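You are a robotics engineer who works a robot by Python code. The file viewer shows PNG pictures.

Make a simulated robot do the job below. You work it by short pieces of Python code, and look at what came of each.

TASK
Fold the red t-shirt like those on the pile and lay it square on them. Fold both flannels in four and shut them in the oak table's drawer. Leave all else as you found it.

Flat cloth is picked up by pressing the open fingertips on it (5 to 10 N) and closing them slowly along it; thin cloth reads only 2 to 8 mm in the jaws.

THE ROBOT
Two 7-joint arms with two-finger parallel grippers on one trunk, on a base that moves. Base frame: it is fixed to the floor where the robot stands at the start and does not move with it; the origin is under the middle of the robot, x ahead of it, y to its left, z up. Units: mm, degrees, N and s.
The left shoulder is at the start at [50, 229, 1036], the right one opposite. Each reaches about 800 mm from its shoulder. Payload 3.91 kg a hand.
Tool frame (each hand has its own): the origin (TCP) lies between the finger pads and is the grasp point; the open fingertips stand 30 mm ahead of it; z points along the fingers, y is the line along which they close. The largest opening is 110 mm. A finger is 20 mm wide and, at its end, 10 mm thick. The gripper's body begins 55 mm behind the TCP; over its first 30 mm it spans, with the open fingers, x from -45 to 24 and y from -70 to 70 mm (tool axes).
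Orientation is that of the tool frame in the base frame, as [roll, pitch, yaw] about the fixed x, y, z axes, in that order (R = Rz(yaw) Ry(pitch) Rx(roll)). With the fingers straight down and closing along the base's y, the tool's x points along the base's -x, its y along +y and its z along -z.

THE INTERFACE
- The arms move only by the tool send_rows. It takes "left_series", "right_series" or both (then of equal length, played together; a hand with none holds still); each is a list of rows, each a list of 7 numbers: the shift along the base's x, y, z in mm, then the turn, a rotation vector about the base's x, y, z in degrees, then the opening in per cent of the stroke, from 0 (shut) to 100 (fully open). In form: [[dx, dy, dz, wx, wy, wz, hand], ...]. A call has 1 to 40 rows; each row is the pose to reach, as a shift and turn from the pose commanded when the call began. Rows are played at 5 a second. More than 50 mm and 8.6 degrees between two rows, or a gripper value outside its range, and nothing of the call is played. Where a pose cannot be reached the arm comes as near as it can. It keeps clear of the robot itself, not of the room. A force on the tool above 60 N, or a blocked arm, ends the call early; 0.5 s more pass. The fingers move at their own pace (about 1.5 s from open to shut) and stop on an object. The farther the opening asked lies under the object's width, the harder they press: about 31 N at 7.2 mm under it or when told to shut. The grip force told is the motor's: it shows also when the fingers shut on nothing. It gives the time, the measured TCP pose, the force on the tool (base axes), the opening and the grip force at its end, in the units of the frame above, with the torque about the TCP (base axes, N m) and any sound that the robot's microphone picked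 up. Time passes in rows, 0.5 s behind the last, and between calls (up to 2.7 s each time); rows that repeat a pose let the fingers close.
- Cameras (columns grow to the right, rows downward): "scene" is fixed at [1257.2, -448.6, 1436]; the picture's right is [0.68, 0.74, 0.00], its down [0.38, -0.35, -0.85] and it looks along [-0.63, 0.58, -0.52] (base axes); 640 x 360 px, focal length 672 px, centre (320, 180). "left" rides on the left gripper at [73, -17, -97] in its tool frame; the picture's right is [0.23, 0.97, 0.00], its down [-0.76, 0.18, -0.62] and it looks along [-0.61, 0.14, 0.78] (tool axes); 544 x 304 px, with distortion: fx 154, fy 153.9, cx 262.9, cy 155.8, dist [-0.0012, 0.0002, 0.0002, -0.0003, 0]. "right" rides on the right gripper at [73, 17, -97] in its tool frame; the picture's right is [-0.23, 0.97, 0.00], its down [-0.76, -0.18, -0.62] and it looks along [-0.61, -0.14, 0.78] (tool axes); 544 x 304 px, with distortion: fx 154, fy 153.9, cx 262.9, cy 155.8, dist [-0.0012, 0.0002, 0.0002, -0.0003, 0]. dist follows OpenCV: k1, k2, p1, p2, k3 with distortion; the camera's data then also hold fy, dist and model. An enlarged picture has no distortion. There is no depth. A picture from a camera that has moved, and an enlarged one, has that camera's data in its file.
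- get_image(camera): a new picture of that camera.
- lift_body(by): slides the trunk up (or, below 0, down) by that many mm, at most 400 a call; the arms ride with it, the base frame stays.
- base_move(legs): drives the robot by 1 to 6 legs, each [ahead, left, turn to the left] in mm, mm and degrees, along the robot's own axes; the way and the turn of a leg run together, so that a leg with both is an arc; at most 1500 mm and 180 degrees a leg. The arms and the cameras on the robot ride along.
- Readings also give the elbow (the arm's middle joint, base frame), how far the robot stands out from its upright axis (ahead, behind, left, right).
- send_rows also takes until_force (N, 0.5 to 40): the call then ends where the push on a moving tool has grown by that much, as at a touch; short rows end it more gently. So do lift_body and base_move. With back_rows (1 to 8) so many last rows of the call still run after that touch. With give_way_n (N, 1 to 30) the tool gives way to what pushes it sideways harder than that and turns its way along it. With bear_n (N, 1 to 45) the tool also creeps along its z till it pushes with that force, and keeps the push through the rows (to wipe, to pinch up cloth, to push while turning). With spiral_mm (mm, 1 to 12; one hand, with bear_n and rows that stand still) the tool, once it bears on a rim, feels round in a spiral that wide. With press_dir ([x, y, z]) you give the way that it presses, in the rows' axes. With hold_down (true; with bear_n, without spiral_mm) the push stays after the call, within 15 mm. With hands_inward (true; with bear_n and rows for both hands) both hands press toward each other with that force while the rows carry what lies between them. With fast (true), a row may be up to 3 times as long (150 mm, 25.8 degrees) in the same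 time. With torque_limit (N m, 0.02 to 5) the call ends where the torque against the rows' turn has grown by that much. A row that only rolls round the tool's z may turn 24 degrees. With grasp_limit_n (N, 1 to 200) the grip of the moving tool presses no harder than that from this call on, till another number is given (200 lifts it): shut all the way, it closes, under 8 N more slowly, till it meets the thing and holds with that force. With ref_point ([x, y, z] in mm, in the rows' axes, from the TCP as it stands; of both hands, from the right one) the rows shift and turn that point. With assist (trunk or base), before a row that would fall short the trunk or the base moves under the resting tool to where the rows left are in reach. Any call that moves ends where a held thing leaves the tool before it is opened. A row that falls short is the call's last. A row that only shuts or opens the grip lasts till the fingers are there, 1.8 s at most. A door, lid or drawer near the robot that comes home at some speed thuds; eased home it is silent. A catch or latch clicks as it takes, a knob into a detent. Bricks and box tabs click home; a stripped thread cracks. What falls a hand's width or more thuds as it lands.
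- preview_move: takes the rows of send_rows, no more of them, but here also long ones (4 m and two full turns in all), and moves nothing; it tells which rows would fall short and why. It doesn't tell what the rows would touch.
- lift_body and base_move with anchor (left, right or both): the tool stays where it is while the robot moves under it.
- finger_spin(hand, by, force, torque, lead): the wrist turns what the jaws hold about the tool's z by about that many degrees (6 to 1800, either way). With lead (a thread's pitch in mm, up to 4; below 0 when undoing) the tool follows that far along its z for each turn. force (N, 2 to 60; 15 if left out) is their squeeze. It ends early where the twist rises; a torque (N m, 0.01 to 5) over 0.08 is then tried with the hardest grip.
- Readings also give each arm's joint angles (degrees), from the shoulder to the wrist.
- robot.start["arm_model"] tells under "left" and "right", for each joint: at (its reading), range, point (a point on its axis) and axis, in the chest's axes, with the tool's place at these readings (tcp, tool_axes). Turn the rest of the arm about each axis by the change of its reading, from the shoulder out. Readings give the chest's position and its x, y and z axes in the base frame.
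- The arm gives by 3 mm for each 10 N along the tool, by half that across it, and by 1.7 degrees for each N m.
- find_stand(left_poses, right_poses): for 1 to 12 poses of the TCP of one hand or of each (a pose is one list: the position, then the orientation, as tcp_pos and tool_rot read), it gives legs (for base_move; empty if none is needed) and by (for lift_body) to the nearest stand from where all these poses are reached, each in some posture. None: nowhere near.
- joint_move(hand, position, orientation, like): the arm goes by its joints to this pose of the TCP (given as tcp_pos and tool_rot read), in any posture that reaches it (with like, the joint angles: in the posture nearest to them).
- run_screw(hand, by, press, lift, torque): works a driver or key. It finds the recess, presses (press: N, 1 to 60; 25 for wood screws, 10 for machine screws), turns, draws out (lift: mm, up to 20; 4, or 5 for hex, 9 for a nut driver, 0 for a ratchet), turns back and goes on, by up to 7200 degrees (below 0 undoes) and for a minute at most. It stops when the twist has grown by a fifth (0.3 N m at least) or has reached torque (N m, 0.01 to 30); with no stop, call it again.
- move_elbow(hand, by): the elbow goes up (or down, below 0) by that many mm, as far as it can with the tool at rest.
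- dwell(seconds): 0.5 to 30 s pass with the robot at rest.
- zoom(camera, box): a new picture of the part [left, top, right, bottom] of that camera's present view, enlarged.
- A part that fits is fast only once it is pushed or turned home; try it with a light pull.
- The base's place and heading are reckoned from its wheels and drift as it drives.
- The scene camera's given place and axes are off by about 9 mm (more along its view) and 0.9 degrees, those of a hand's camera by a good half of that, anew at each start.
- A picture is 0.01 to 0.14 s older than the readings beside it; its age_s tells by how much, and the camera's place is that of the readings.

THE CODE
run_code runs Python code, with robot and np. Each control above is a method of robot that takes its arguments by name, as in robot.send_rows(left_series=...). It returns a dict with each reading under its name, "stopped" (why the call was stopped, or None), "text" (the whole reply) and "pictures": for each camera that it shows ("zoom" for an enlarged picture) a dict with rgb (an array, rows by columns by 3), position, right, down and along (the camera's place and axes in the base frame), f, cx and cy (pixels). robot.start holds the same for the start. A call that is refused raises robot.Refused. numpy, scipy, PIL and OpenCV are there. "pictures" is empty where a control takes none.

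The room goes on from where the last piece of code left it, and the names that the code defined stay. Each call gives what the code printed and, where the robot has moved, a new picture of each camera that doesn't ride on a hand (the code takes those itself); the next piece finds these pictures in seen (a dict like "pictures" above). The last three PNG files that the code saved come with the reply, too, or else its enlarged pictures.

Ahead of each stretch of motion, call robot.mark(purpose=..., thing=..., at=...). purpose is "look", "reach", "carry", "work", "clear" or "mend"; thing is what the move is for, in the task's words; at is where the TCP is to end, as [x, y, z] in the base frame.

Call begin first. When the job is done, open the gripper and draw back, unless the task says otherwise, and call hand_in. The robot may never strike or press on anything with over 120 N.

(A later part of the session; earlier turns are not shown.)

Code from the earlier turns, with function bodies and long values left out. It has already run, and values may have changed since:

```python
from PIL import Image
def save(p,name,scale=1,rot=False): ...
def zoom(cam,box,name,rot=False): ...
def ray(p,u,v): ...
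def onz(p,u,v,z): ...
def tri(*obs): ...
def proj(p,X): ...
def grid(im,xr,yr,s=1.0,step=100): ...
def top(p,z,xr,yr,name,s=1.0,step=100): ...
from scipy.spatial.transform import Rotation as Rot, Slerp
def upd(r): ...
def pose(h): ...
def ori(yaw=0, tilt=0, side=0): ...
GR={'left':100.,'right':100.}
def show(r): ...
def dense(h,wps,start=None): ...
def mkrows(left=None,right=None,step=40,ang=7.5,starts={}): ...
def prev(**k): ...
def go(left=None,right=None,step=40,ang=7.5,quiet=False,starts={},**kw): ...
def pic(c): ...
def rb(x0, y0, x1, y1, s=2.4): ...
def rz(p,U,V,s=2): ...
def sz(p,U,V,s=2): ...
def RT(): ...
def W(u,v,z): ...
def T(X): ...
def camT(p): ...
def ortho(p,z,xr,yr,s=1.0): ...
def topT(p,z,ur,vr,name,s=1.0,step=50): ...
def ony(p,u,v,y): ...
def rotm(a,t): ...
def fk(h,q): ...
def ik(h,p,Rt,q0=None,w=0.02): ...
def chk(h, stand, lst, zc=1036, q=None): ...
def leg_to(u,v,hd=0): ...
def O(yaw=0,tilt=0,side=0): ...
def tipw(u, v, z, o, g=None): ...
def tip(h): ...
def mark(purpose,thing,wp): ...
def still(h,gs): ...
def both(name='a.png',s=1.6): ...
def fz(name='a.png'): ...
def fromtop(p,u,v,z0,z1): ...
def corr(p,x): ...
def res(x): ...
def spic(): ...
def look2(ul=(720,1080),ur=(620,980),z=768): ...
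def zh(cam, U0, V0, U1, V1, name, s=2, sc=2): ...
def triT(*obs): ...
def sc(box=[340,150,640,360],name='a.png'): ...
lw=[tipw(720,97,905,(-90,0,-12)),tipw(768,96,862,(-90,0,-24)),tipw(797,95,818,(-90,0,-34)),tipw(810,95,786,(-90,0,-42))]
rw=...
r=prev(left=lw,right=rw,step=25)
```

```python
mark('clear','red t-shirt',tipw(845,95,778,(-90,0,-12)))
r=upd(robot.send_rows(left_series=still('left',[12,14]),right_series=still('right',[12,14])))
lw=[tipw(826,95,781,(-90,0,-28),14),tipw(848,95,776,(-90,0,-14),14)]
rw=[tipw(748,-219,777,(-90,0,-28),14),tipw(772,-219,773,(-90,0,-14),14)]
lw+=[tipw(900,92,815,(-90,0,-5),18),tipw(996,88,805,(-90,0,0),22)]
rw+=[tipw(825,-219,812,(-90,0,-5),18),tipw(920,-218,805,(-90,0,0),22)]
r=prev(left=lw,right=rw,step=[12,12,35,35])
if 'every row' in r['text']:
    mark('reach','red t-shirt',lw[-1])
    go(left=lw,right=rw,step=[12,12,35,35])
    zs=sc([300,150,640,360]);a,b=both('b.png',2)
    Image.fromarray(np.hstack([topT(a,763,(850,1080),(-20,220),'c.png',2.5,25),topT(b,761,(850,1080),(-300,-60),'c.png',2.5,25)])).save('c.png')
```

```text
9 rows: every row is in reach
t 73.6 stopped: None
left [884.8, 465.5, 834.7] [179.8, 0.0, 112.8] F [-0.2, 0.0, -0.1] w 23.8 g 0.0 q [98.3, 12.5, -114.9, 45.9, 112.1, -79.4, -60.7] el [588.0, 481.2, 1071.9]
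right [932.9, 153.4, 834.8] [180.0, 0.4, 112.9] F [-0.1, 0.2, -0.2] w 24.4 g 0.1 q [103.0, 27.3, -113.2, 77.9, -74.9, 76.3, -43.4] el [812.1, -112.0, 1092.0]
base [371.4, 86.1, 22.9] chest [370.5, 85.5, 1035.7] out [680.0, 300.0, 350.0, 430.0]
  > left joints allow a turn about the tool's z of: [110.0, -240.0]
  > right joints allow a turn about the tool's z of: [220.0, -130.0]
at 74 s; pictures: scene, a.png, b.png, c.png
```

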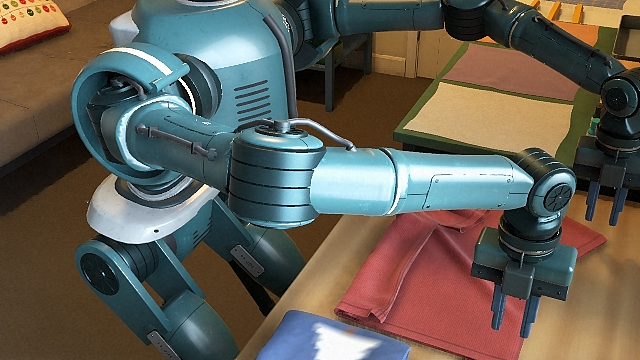

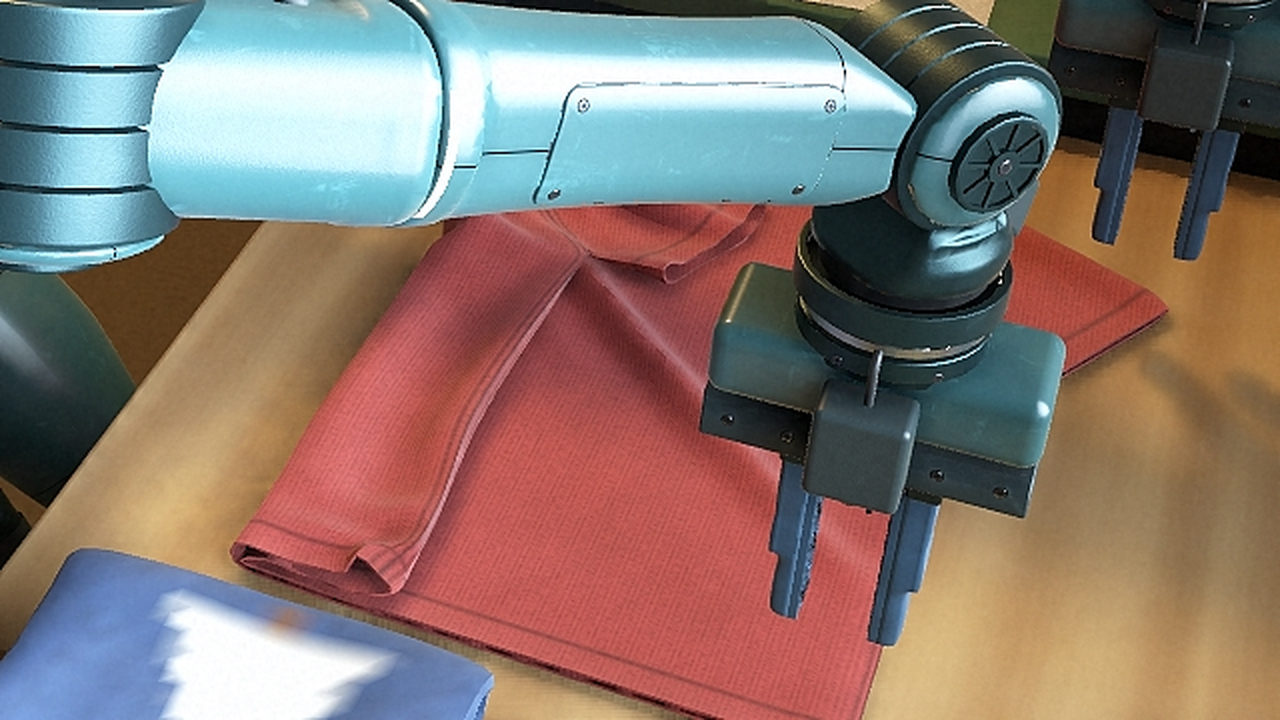

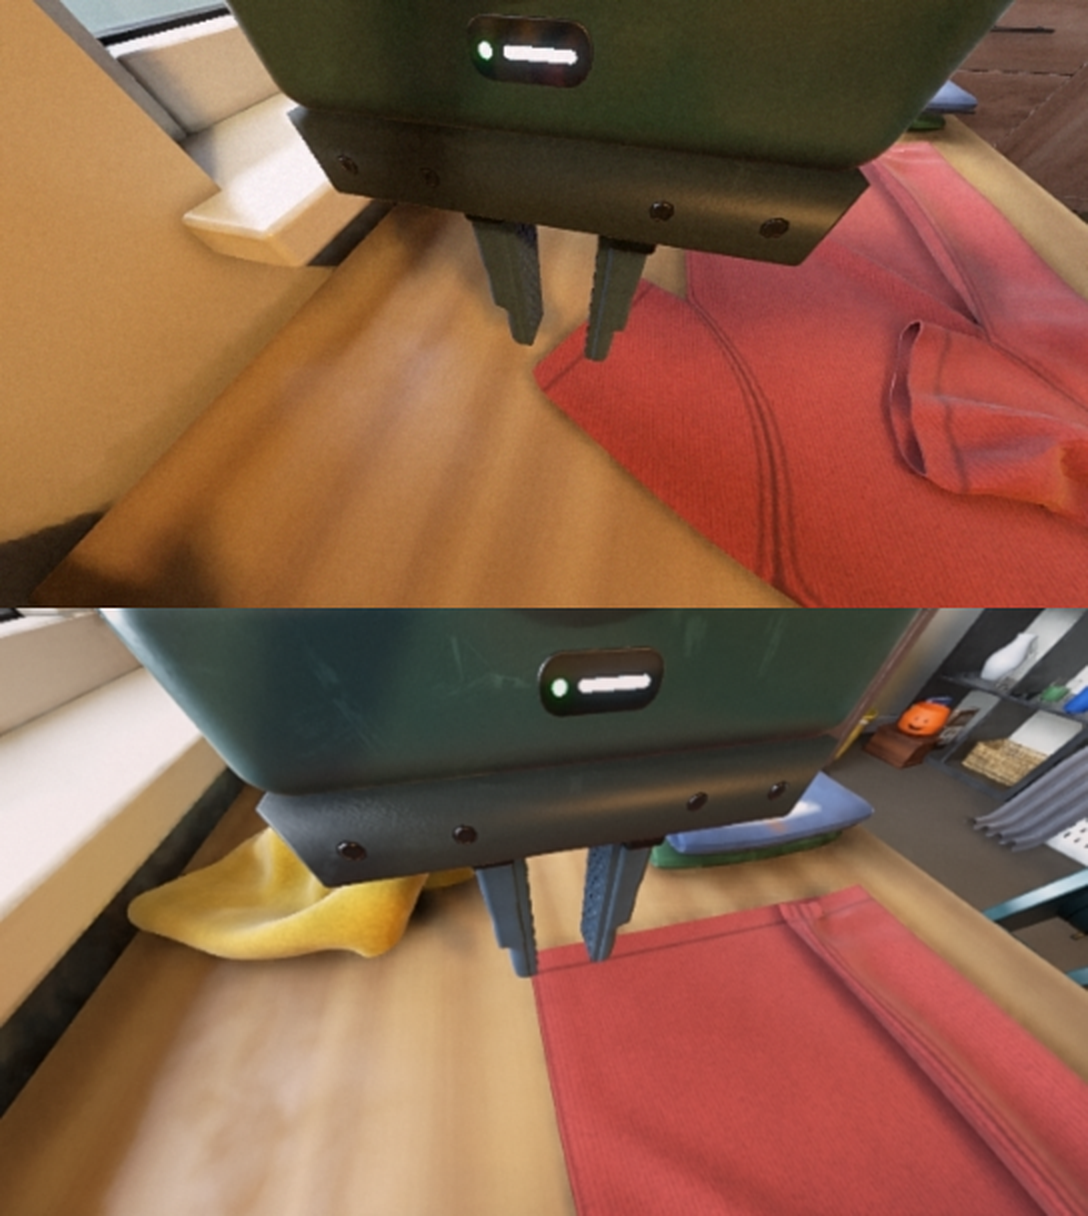

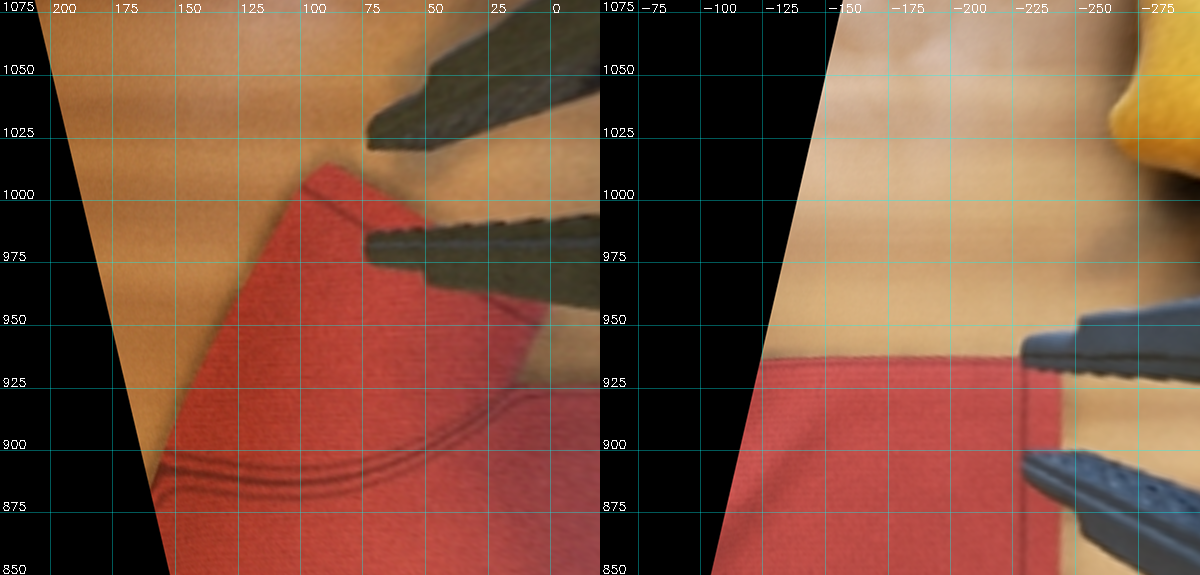

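```python
lw=[tipw(993,87,769,(-90,0,0),22)];rw=[tipw(918,-220,766,(-90,0,0),22)]
mark('reach','red t-shirt',lw[-1])
go(left=lw,right=rw,step=20,quiet=True)
r=upd(robot.send_rows(left_series=still('left',[22]*4),right_series=still('right',[22]*4),bear_n=7,press_dir=[0,0,-1]));show(r)
print(tip('left'),tip('right'))
fz('a.png')
def pinchrows(h,g0,shift,n=5):
    d=RT().apply(shift);rows=[]
    for i in range(1,n+1):
        t=i/n;rows.append([*map(float,d*t),0,0,0,float(g0*(1-t))])
    rows+= [rows[-1]]*2;GR[h]=0;return rows
r=upd(robot.send_rows(left_series=pinchrows('left',22,[-9,0,0],4),right_series=pinchrows('right',22,[-9,0,0],4),bear_n=7,press_dir=[0,0,-1]));show(r)
print(tip('left'),tip('right'))
fz('b.png');
```

```text
t 75.5 stopped: None
left [882.5, 462.8, 794.7] [179.7, 0.0, 112.9] F [-0.4, 0.3, 6.0] w 24.1 g 0.4 q [94.8, 12.2, -116.8, 46.2, 111.7, -74.9, -60.1] el [589.9, 480.1, 1054.1]
right [932.0, 151.5, 789.1] [-179.9, -0.1, 112.9] F [-0.3, -0.2, 7.2] w 24.4 g 0.7 q [98.1, 27.0, -114.5, 77.2, -77.6, 71.7, -43.3] el [815.0, -110.2, 1068.9]
base [371.4, 86.1, 22.9] chest [369.6, 85.0, 1037.0] out [680.0, 300.0, 350.0, 430.0]
  > left joints allow a turn about the tool's z of: [110.0, -240.0]
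  > right joints allow a turn about the tool's z of: [220.0, -130.0]
[992.9  86.4 764.7] [ 918.2 -219.8  759.1]
t 77.0 stopped: None
left [875.2, 460.3, 794.6] [179.6, -0.1, 112.6] F [1.5, 0.6, 7.1] w 0.0 g 21.9 q [95.7, 14.0, -116.8, 50.5, 110.8, -74.2, -58.1] el [584.8, 488.0, 1057.8]
right [924.1, 148.4, 789.3] [179.6, -0.2, 112.6] F [1.3, 1.4, 6.5] w 3.5 g 9.7 q [98.8, 28.3, -114.8, 80.4, -78.5, 70.9, -41.0] el [815.1, -116.9, 1071.0]
base [371.4, 86.1, 22.9] chest [369.8, 85.1, 1036.7] out [670.0, 300.0, 360.0, 430.0]
  > left joints allow a turn about the tool's z of: [110.0, -230.0]
  > right joints allow a turn about the tool's z of: [220.0, -130.0]
[985.2  87.  764.6] [ 910.  -219.6  759.3]
at 77 s; pictures: scene, a.png, b.png
```

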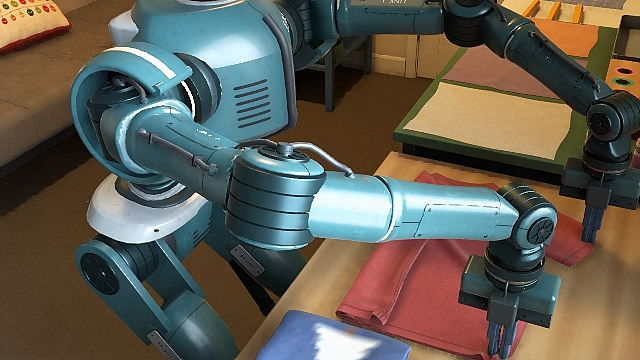

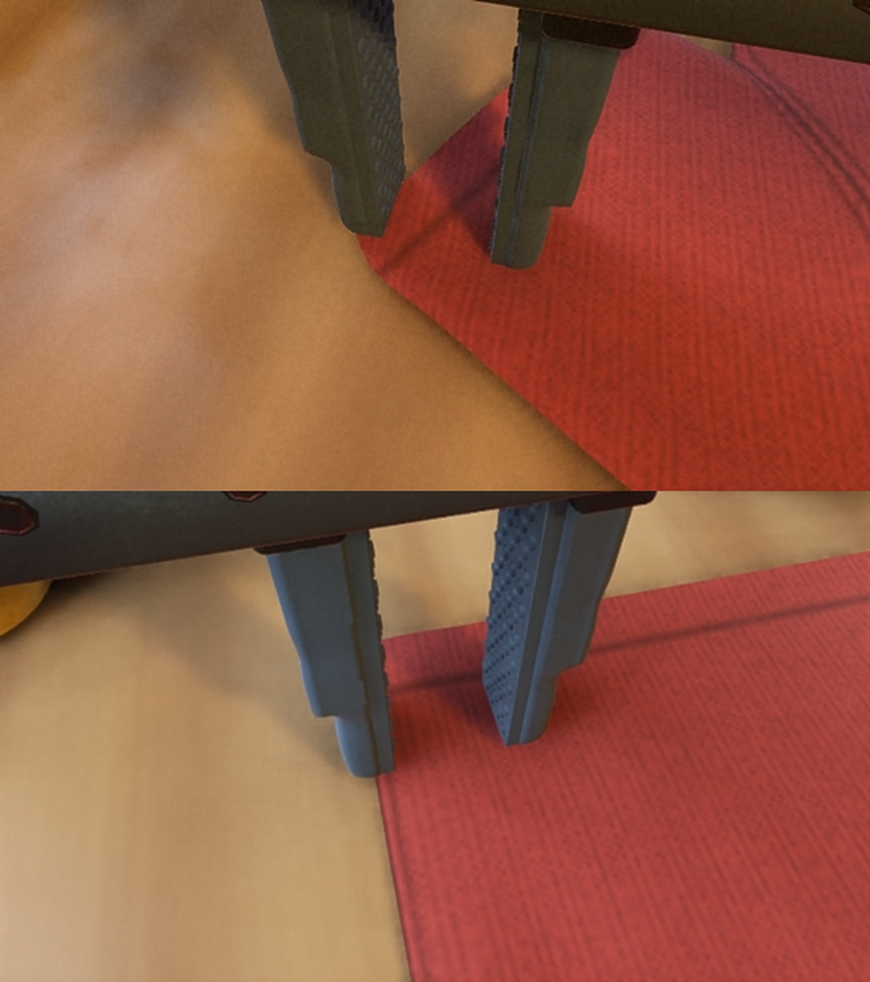

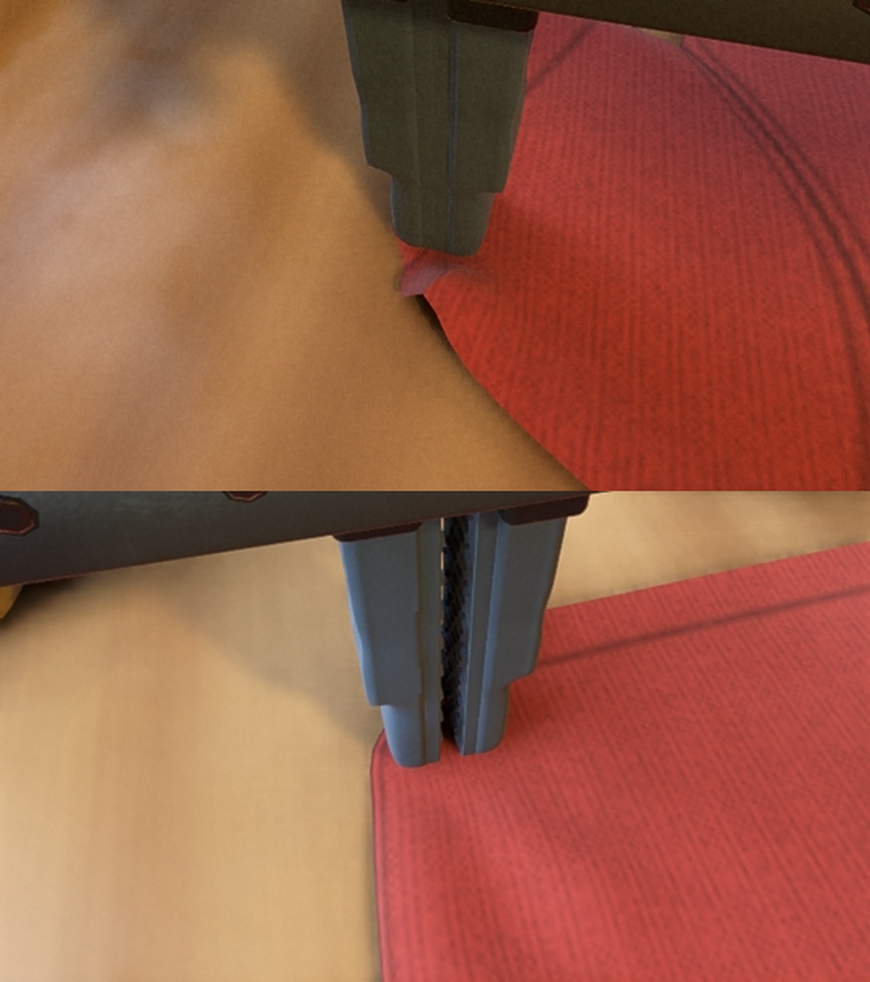

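```python
lw=[tipw(985,87,778,(-90,0,-1),0),tipw(986,84,782,(-90,0,-3),40)];rw=[tipw(910,-220,773,(-90,0,-1),0),tipw(914,-220,777,(-90,0,-3),40)]
mark('mend','red t-shirt',lw[-1])
rows=mkrows(lw,rw,step=10)
for k in rows: rows[k]+=[rows[k][-1]]*2
r=upd(robot.send_rows(**rows));GR.update(left=40,right=40);show(r)
a,b=fz('b.png')
Image.fromarray(np.hstack([topT(a,764,(900,1050),(10,160),'c.png',4,10),topT(b,759,(840,990),(-280,-130),'c.png',4,10)])).save('c.png')
```

```text
t 78.2 stopped: None
left [877.9, 457.7, 807.2] [-176.4, 0.0, 112.6] F [0.2, 0.1, -0.5] w 44.1 g 0.0 q [94.9, 10.8, -115.1, 43.0, 113.1, -80.7, -62.0] el [593.9, 473.1, 1054.9]
right [928.4, 149.6, 803.3] [-176.7, 0.2, 112.5] F [-0.1, 0.3, -0.2] w 43.5 g 0.0 q [99.0, 26.6, -113.4, 75.7, -74.6, 76.0, -44.6] el [814.9, -107.8, 1073.0]
base [371.4, 86.1, 22.9] chest [370.6, 85.6, 1036.6] out [680.0, 300.0, 340.0, 420.0]
  > left joints allow a turn about the tool's z of: [110.0, -240.0]
  > right joints allow a turn about the tool's z of: [230.0, -120.0]
at 78 s; pictures: scene, b.png, c.png
```

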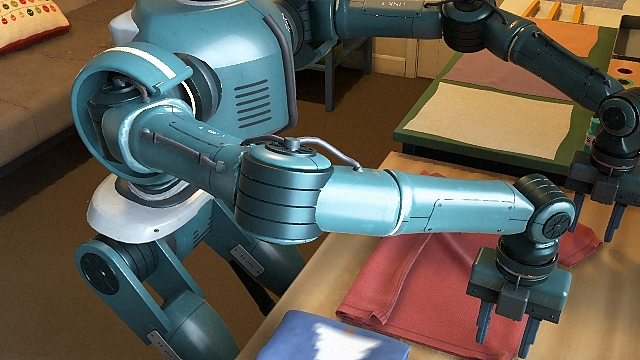

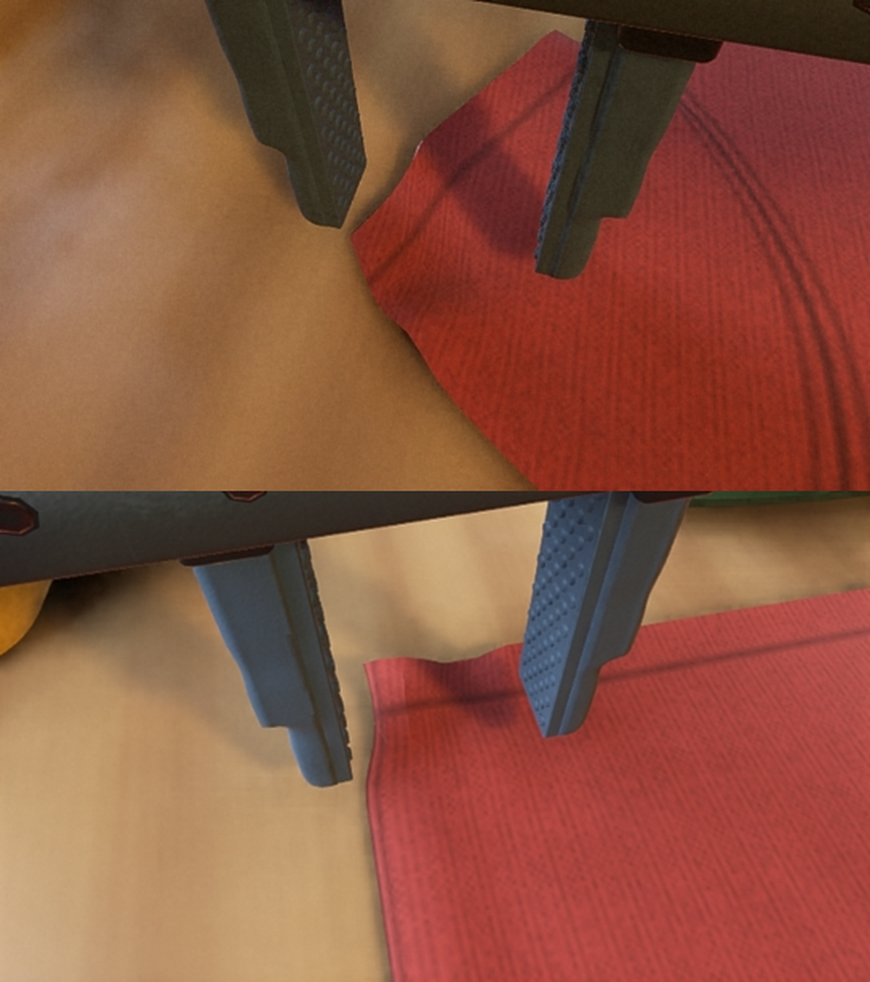

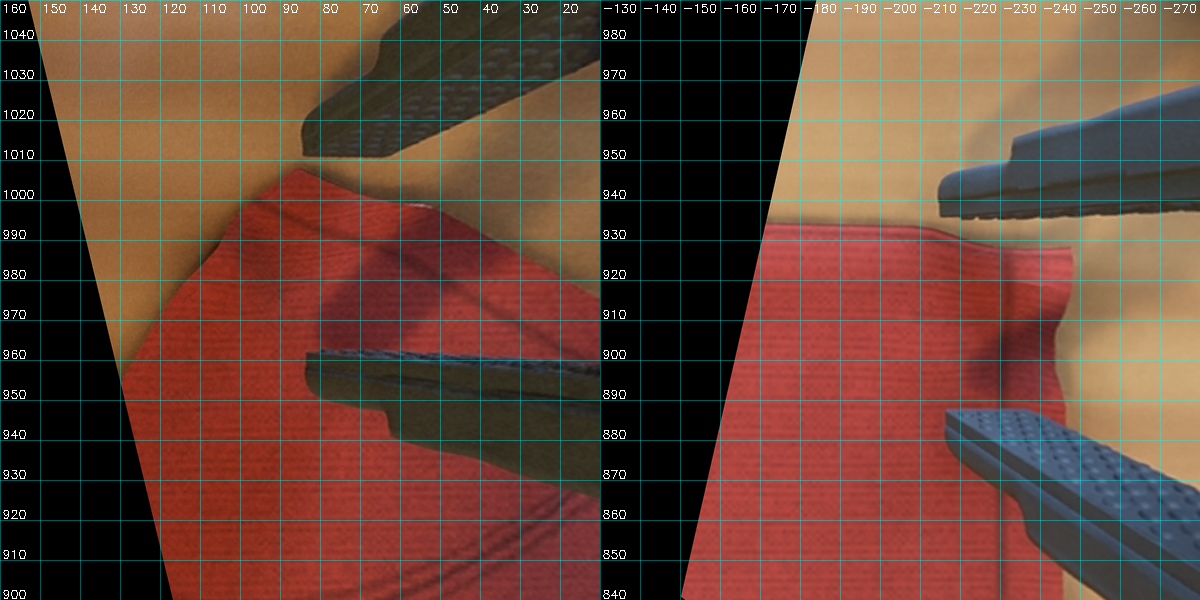

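```python
lw=[tipw(989,85,768,(-90,0,-3.5),40)];rw=[tipw(915,-220,763,(-90,0,-3.5),40)]
go(left=lw,right=rw,step=20,quiet=True)
r=upd(robot.send_rows(left_series=still('left',[40]*3),right_series=still('right',[40]*3),bear_n=6,press_dir=[0,0,-1]))
print(tip('left'),tip('right'),r['left_ft_force'],r['right_ft_force'])
def sweeprows(h,g0,shift,o1,n=7,hold=3):
    p0,q0=pose(h);t0=p0+q0.apply([0,0,30]);rv=(O(*o1)*q0.inv()).as_rotvec();d=RT().apply(shift);rows=[]
    for i in range(1,n+1):
        t=i/n;q=Rot.from_rotvec(rv*t*t)*q0;p=t0+d*t-q.apply([0,0,30])
        rows.append([*map(float,p-p0),*map(float,np.degrees(rv*t*t)),float(g0*(1-t))])
    rows+=[rows[-1]]*hold;GR[h]=0;return rows
r=upd(robot.send_rows(left_series=sweeprows('left',40,[-21,0,0],(-90,0,-10)),right_series=sweeprows('right',40,[-21,0,0],(-90,0,-10)),bear_n=6,press_dir=[0,0,-1]));show(r)
print(tip('left'),tip('right'))
fz('b.png');zs=sc([440,200,640,360])
```

```text
[988.8  85.8 763.2] [ 915.3 -219.8  758.9] [-0.7, 0.2, 4.6] [-0.9, -0.5, 5.5]
t 82.4 stopped: None
left [866.0, 454.5, 793.5] [-170.4, 0.0, 113.0] F [1.7, -0.1, 4.9] w 3.5 g 30.9 q [91.8, 8.7, -113.5, 37.2, 114.1, -86.4, -64.6] el [600.1, 463.0, 1038.1]
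right [917.2, 145.3, 789.0] [-170.2, 0.1, 112.5] F [4.0, 3.1, 4.9] w 6.4 g 3.8 q [96.2, 25.2, -112.7, 71.9, -71.1, 80.1, -47.3] el [816.0, -99.0, 1060.0]
base [371.4, 86.1, 22.9] chest [370.3, 85.6, 1036.6] out [680.0, 300.0, 330.0, 420.0]
  > left joints allow a turn about the tool's z of: [110.0, -240.0]
  > right joints allow a turn about the tool's z of: [230.0, -120.0]
[969.3  85.1 763.9] [ 897.1 -219.9  759.4]
at 82 s; pictures: scene, b.png, a.png
```

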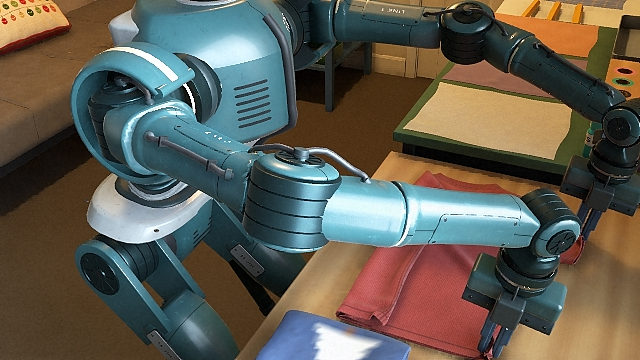

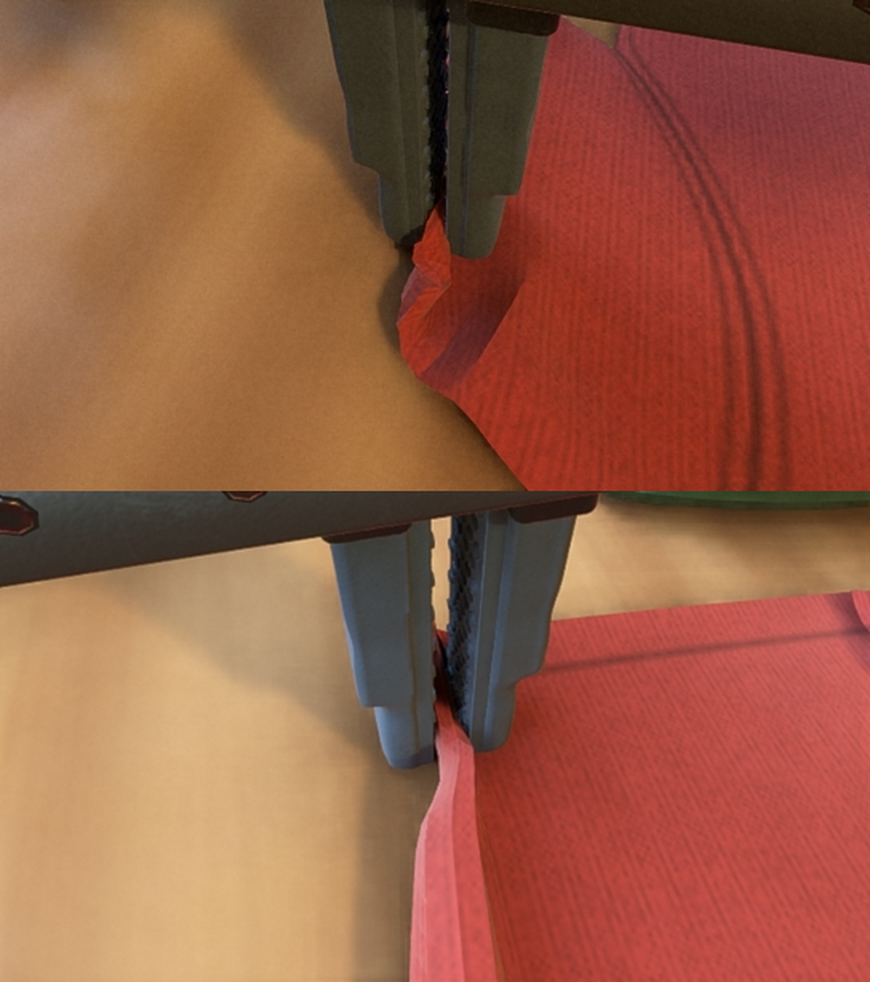

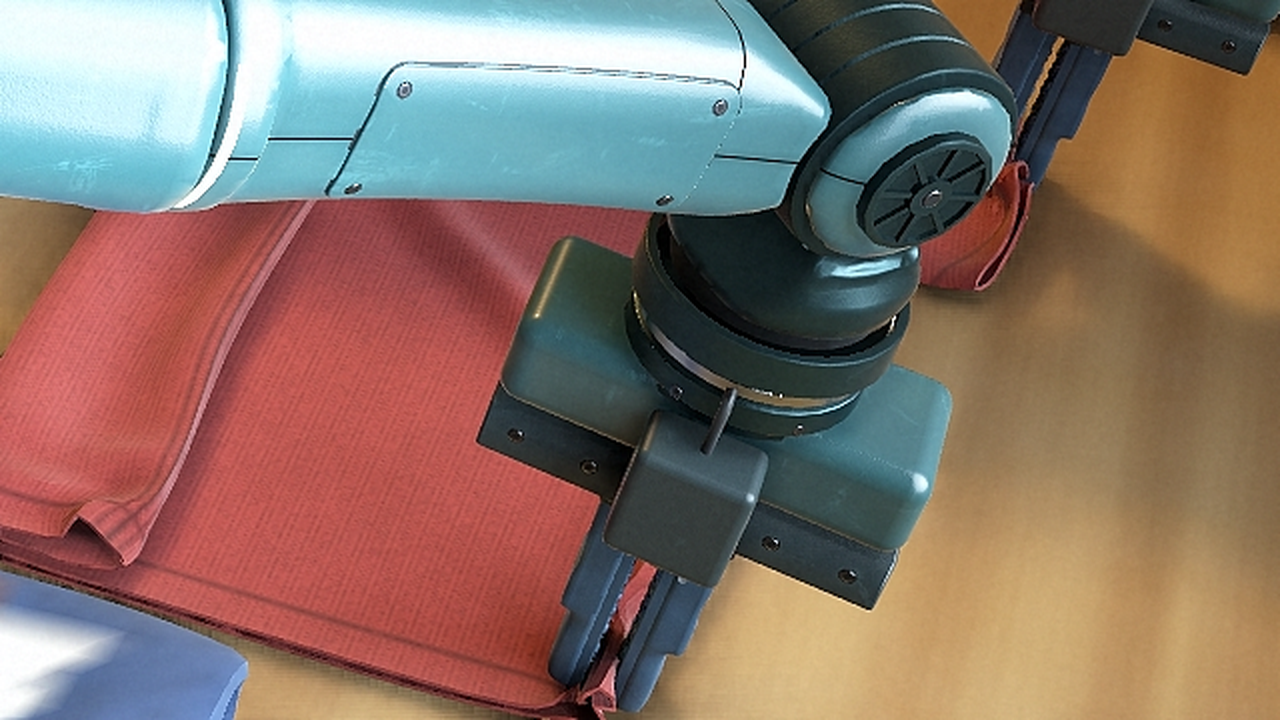

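```python
lw=[tipw(968,86,775,(-90,0,-9)),tipw(958,86,802,(-90,0,-5)),tipw(922,86,850,(-90,0,3)),tipw(870,86,872,(-90,0,12)),tipw(815,86,858,(-90,0,20)),tipw(770,86,825,(-90,0,26)),tipw(748,86,793,(-90,0,30))]
rw=[tipw(897,-220,764,(-90,0,-9)),tipw(893,-220,776,(-90,0,-3)),tipw(884,-220,788,(-90,0,7)),tipw(870,-220,795,(-90,0,17)),tipw(858,-220,793,(-90,0,27)),tipw(849,-220,787,(-90,0,36)),tipw(842,-220,780,(-90,0,42))]
r=prev(left=lw,right=rw,step=25)
if 'every row' in r['text']:
    mark('work','red t-shirt',lw[-1])
    go(left=lw,right=rw,step=25)
    zs=sc([300,150,640,360]);a,b=both('b.png',2);topT(zs,768,(580,1100),(-400,300),'c.png',1.6)
```

```text
17 rows: every row is in reach
t 86.3 stopped: None
left [641.8, 362.3, 815.9] [150.6, -0.1, 112.8] F [0.2, 0.1, 0.0] w 3.2 g 31.1 q [112.6, 39.8, -127.1, 142.2, 52.3, -70.6, 20.7] el [470.2, 578.9, 1120.1]
right [840.5, 113.2, 799.2] [138.5, 0.1, 112.9] F [-0.8, -1.0, -0.6] w 3.2 g 31.0 q [102.8, 42.0, -125.3, 130.4, -145.5, 69.4, 16.8] el [802.2, -191.9, 1078.1]
base [371.4, 86.1, 22.9] chest [370.6, 85.5, 1035.7] out [470.0, 300.0, 480.0, 500.0]
  > left joints allow a turn about the tool's z of: [210.0, -200.0]
  > right joints allow a turn about the tool's z of: [200.0, -210.0]
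at 86 s; pictures: scene, a.png, b.png, c.png
```

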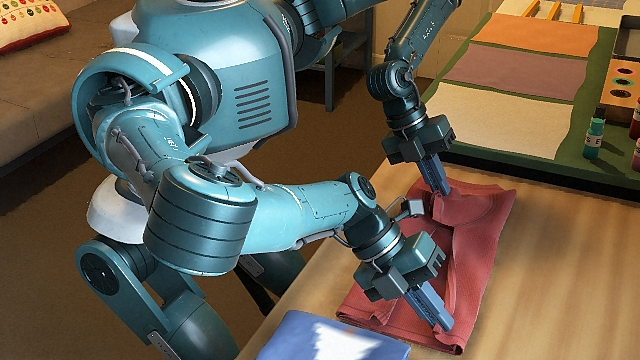

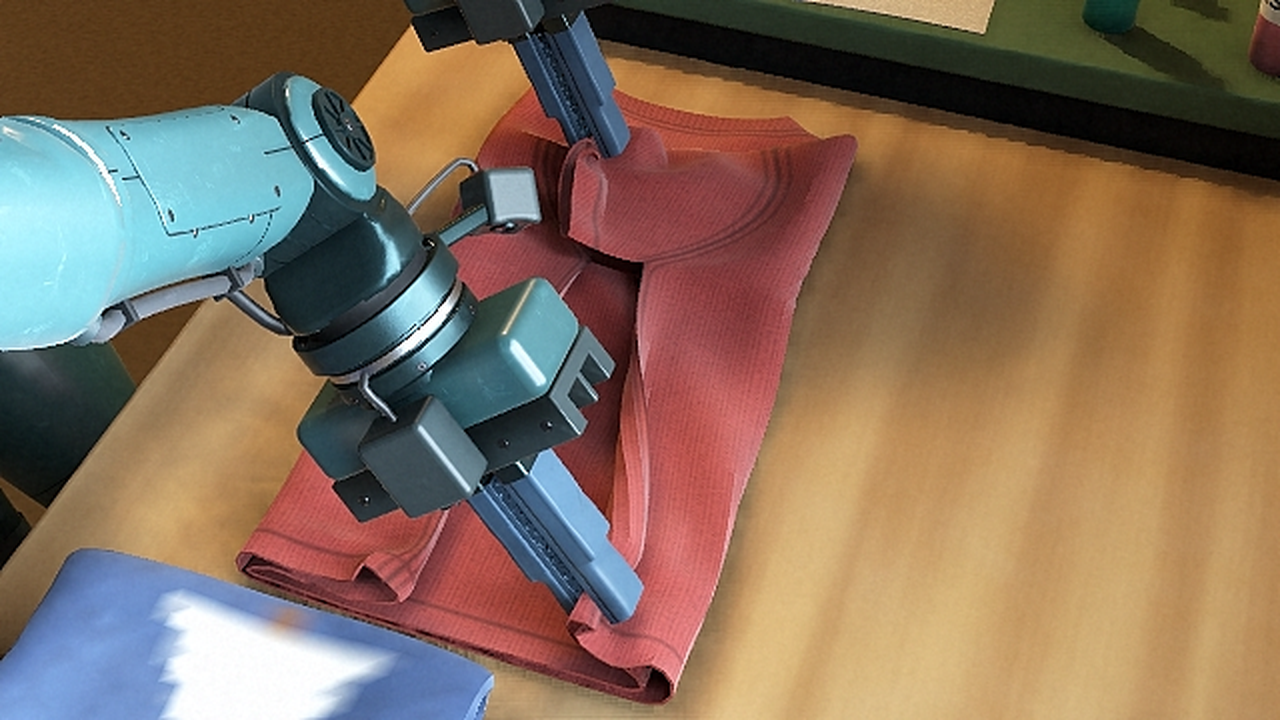

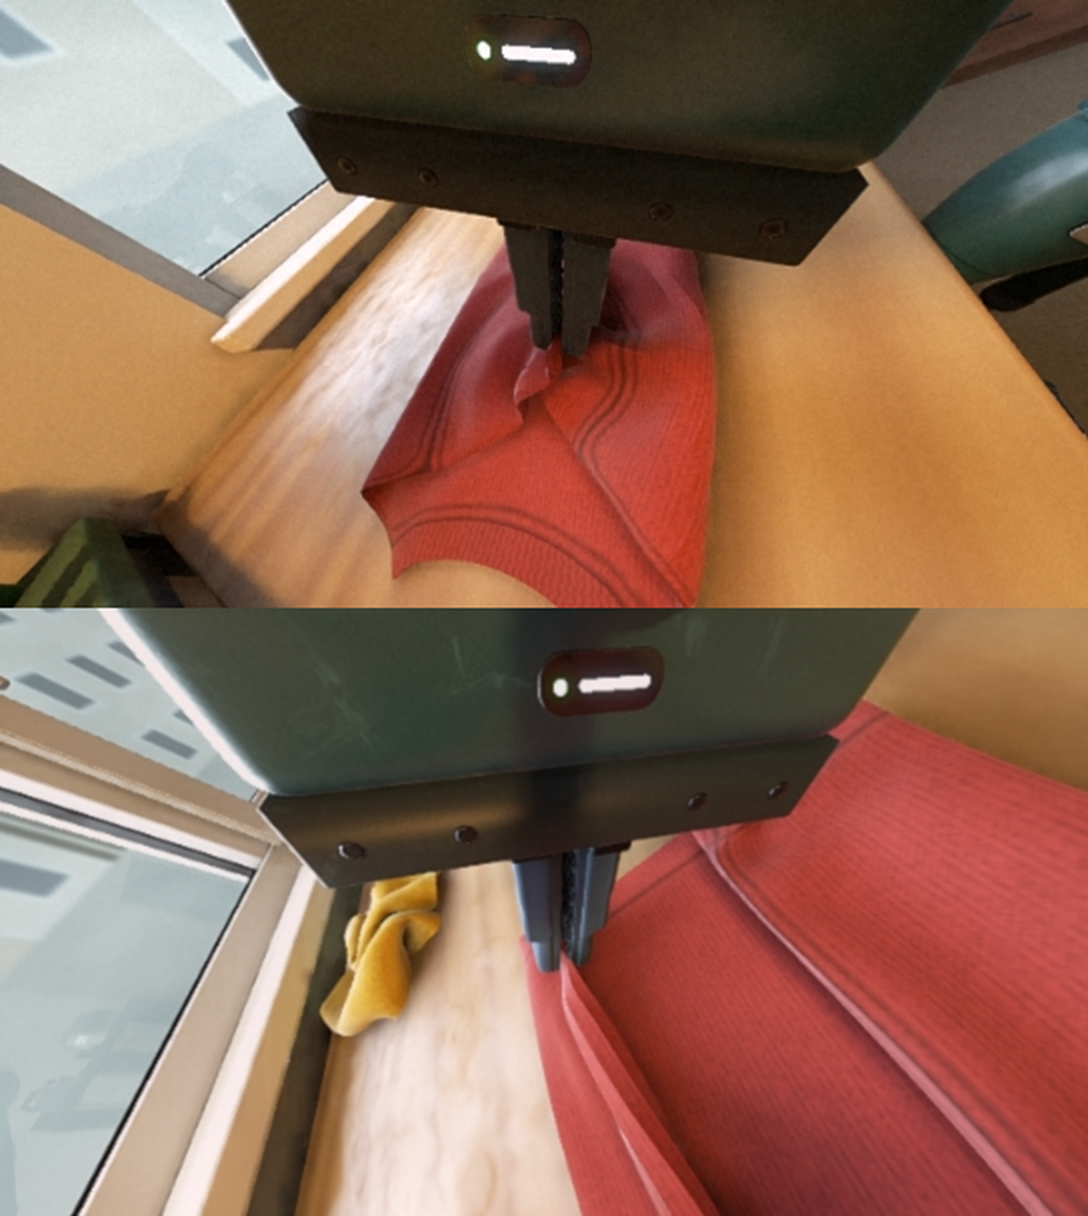

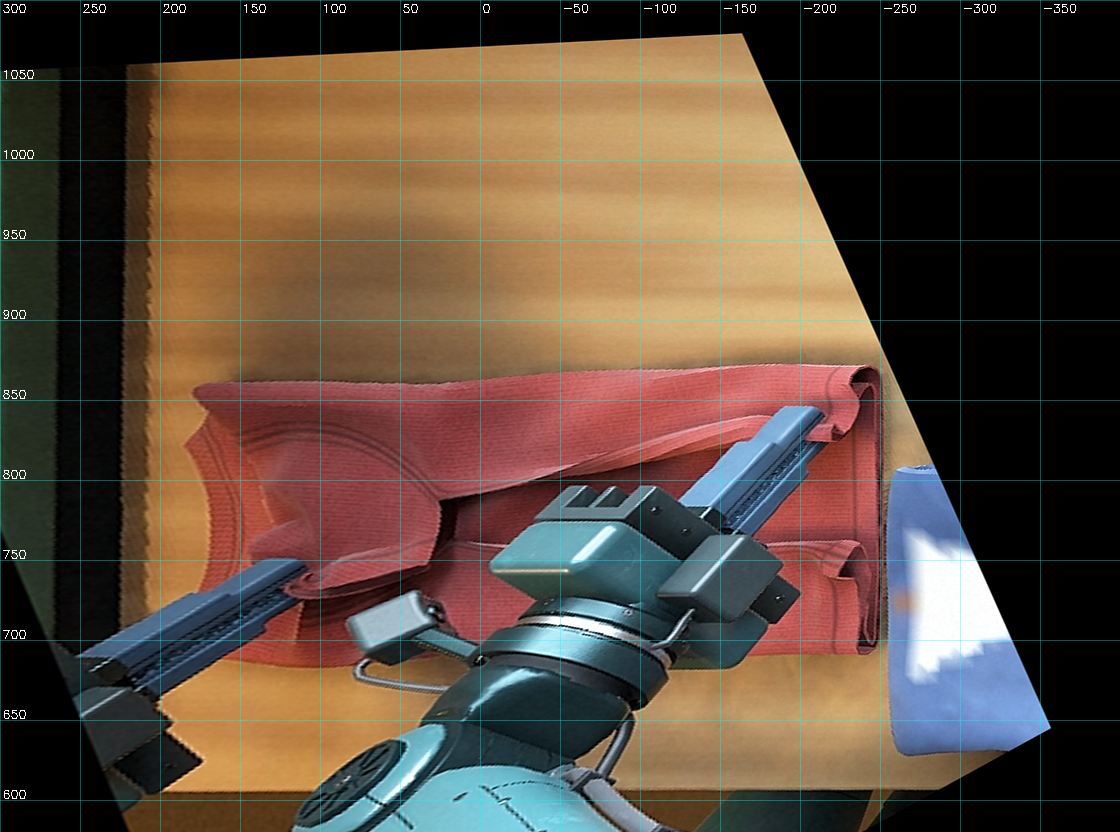

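```python
mark('clear','red t-shirt',tipw(720,86,860,(-90,0,0)))
r=upd(robot.send_rows(left_series=still('left',[12,14,14]),right_series=still('right',[12,14,14])))
lw=[tipw(732,86,787,(-90,0,22),14),tipw(708,86,783,(-90,0,10),14),tipw(700,90,815,(-90,0,5),20),tipw(715,100,870,(-80,0,0),30)]
rw=[tipw(822,-220,775,(-90,0,28),14),tipw(792,-220,771,(-90,0,12),14),tipw(785,-215,805,(-90,0,5),20),tipw(770,-195,870,(-80,0,0),30)]
r=prev(left=lw,right=rw,step=[12,12,30,35])
if 'every row' in r['text']:
    go(left=lw,right=rw,step=[12,12,30,35])
    zs=sc([300,150,640,360]);a,b=both('b.png',2);topT(zs,768,(580,1100),(-400,300),'c.png',1.6)
```

```text
9 rows: every row is in reach
t 90.1 stopped: None
left [620.5, 367.4, 900.5] [179.9, 0.3, 122.7] F [0.0, 0.3, -0.3] w 33.1 g 0.2 q [125.1, 45.7, -117.2, 128.3, 108.7, -74.9, -5.9] el [423.0, 584.0, 1161.0]
right [785.5, 116.9, 900.0] [179.8, 0.1, 122.7] F [0.1, 0.3, -0.3] w 33.3 g 0.0 q [116.7, 38.3, -110.8, 115.2, -72.7, 78.4, -28.3] el [788.0, -178.8, 1144.9]
base [371.4, 86.1, 22.9] chest [370.7, 85.4, 1036.4] out [450.0, 300.0, 500.0, 470.0]
  > left joints allow a turn about the tool's z of: [170.0, -190.0]
  > right joints allow a turn about the tool's z of: [220.0, -140.0]
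at 90 s; pictures: scene, a.png, b.png, c.png
```

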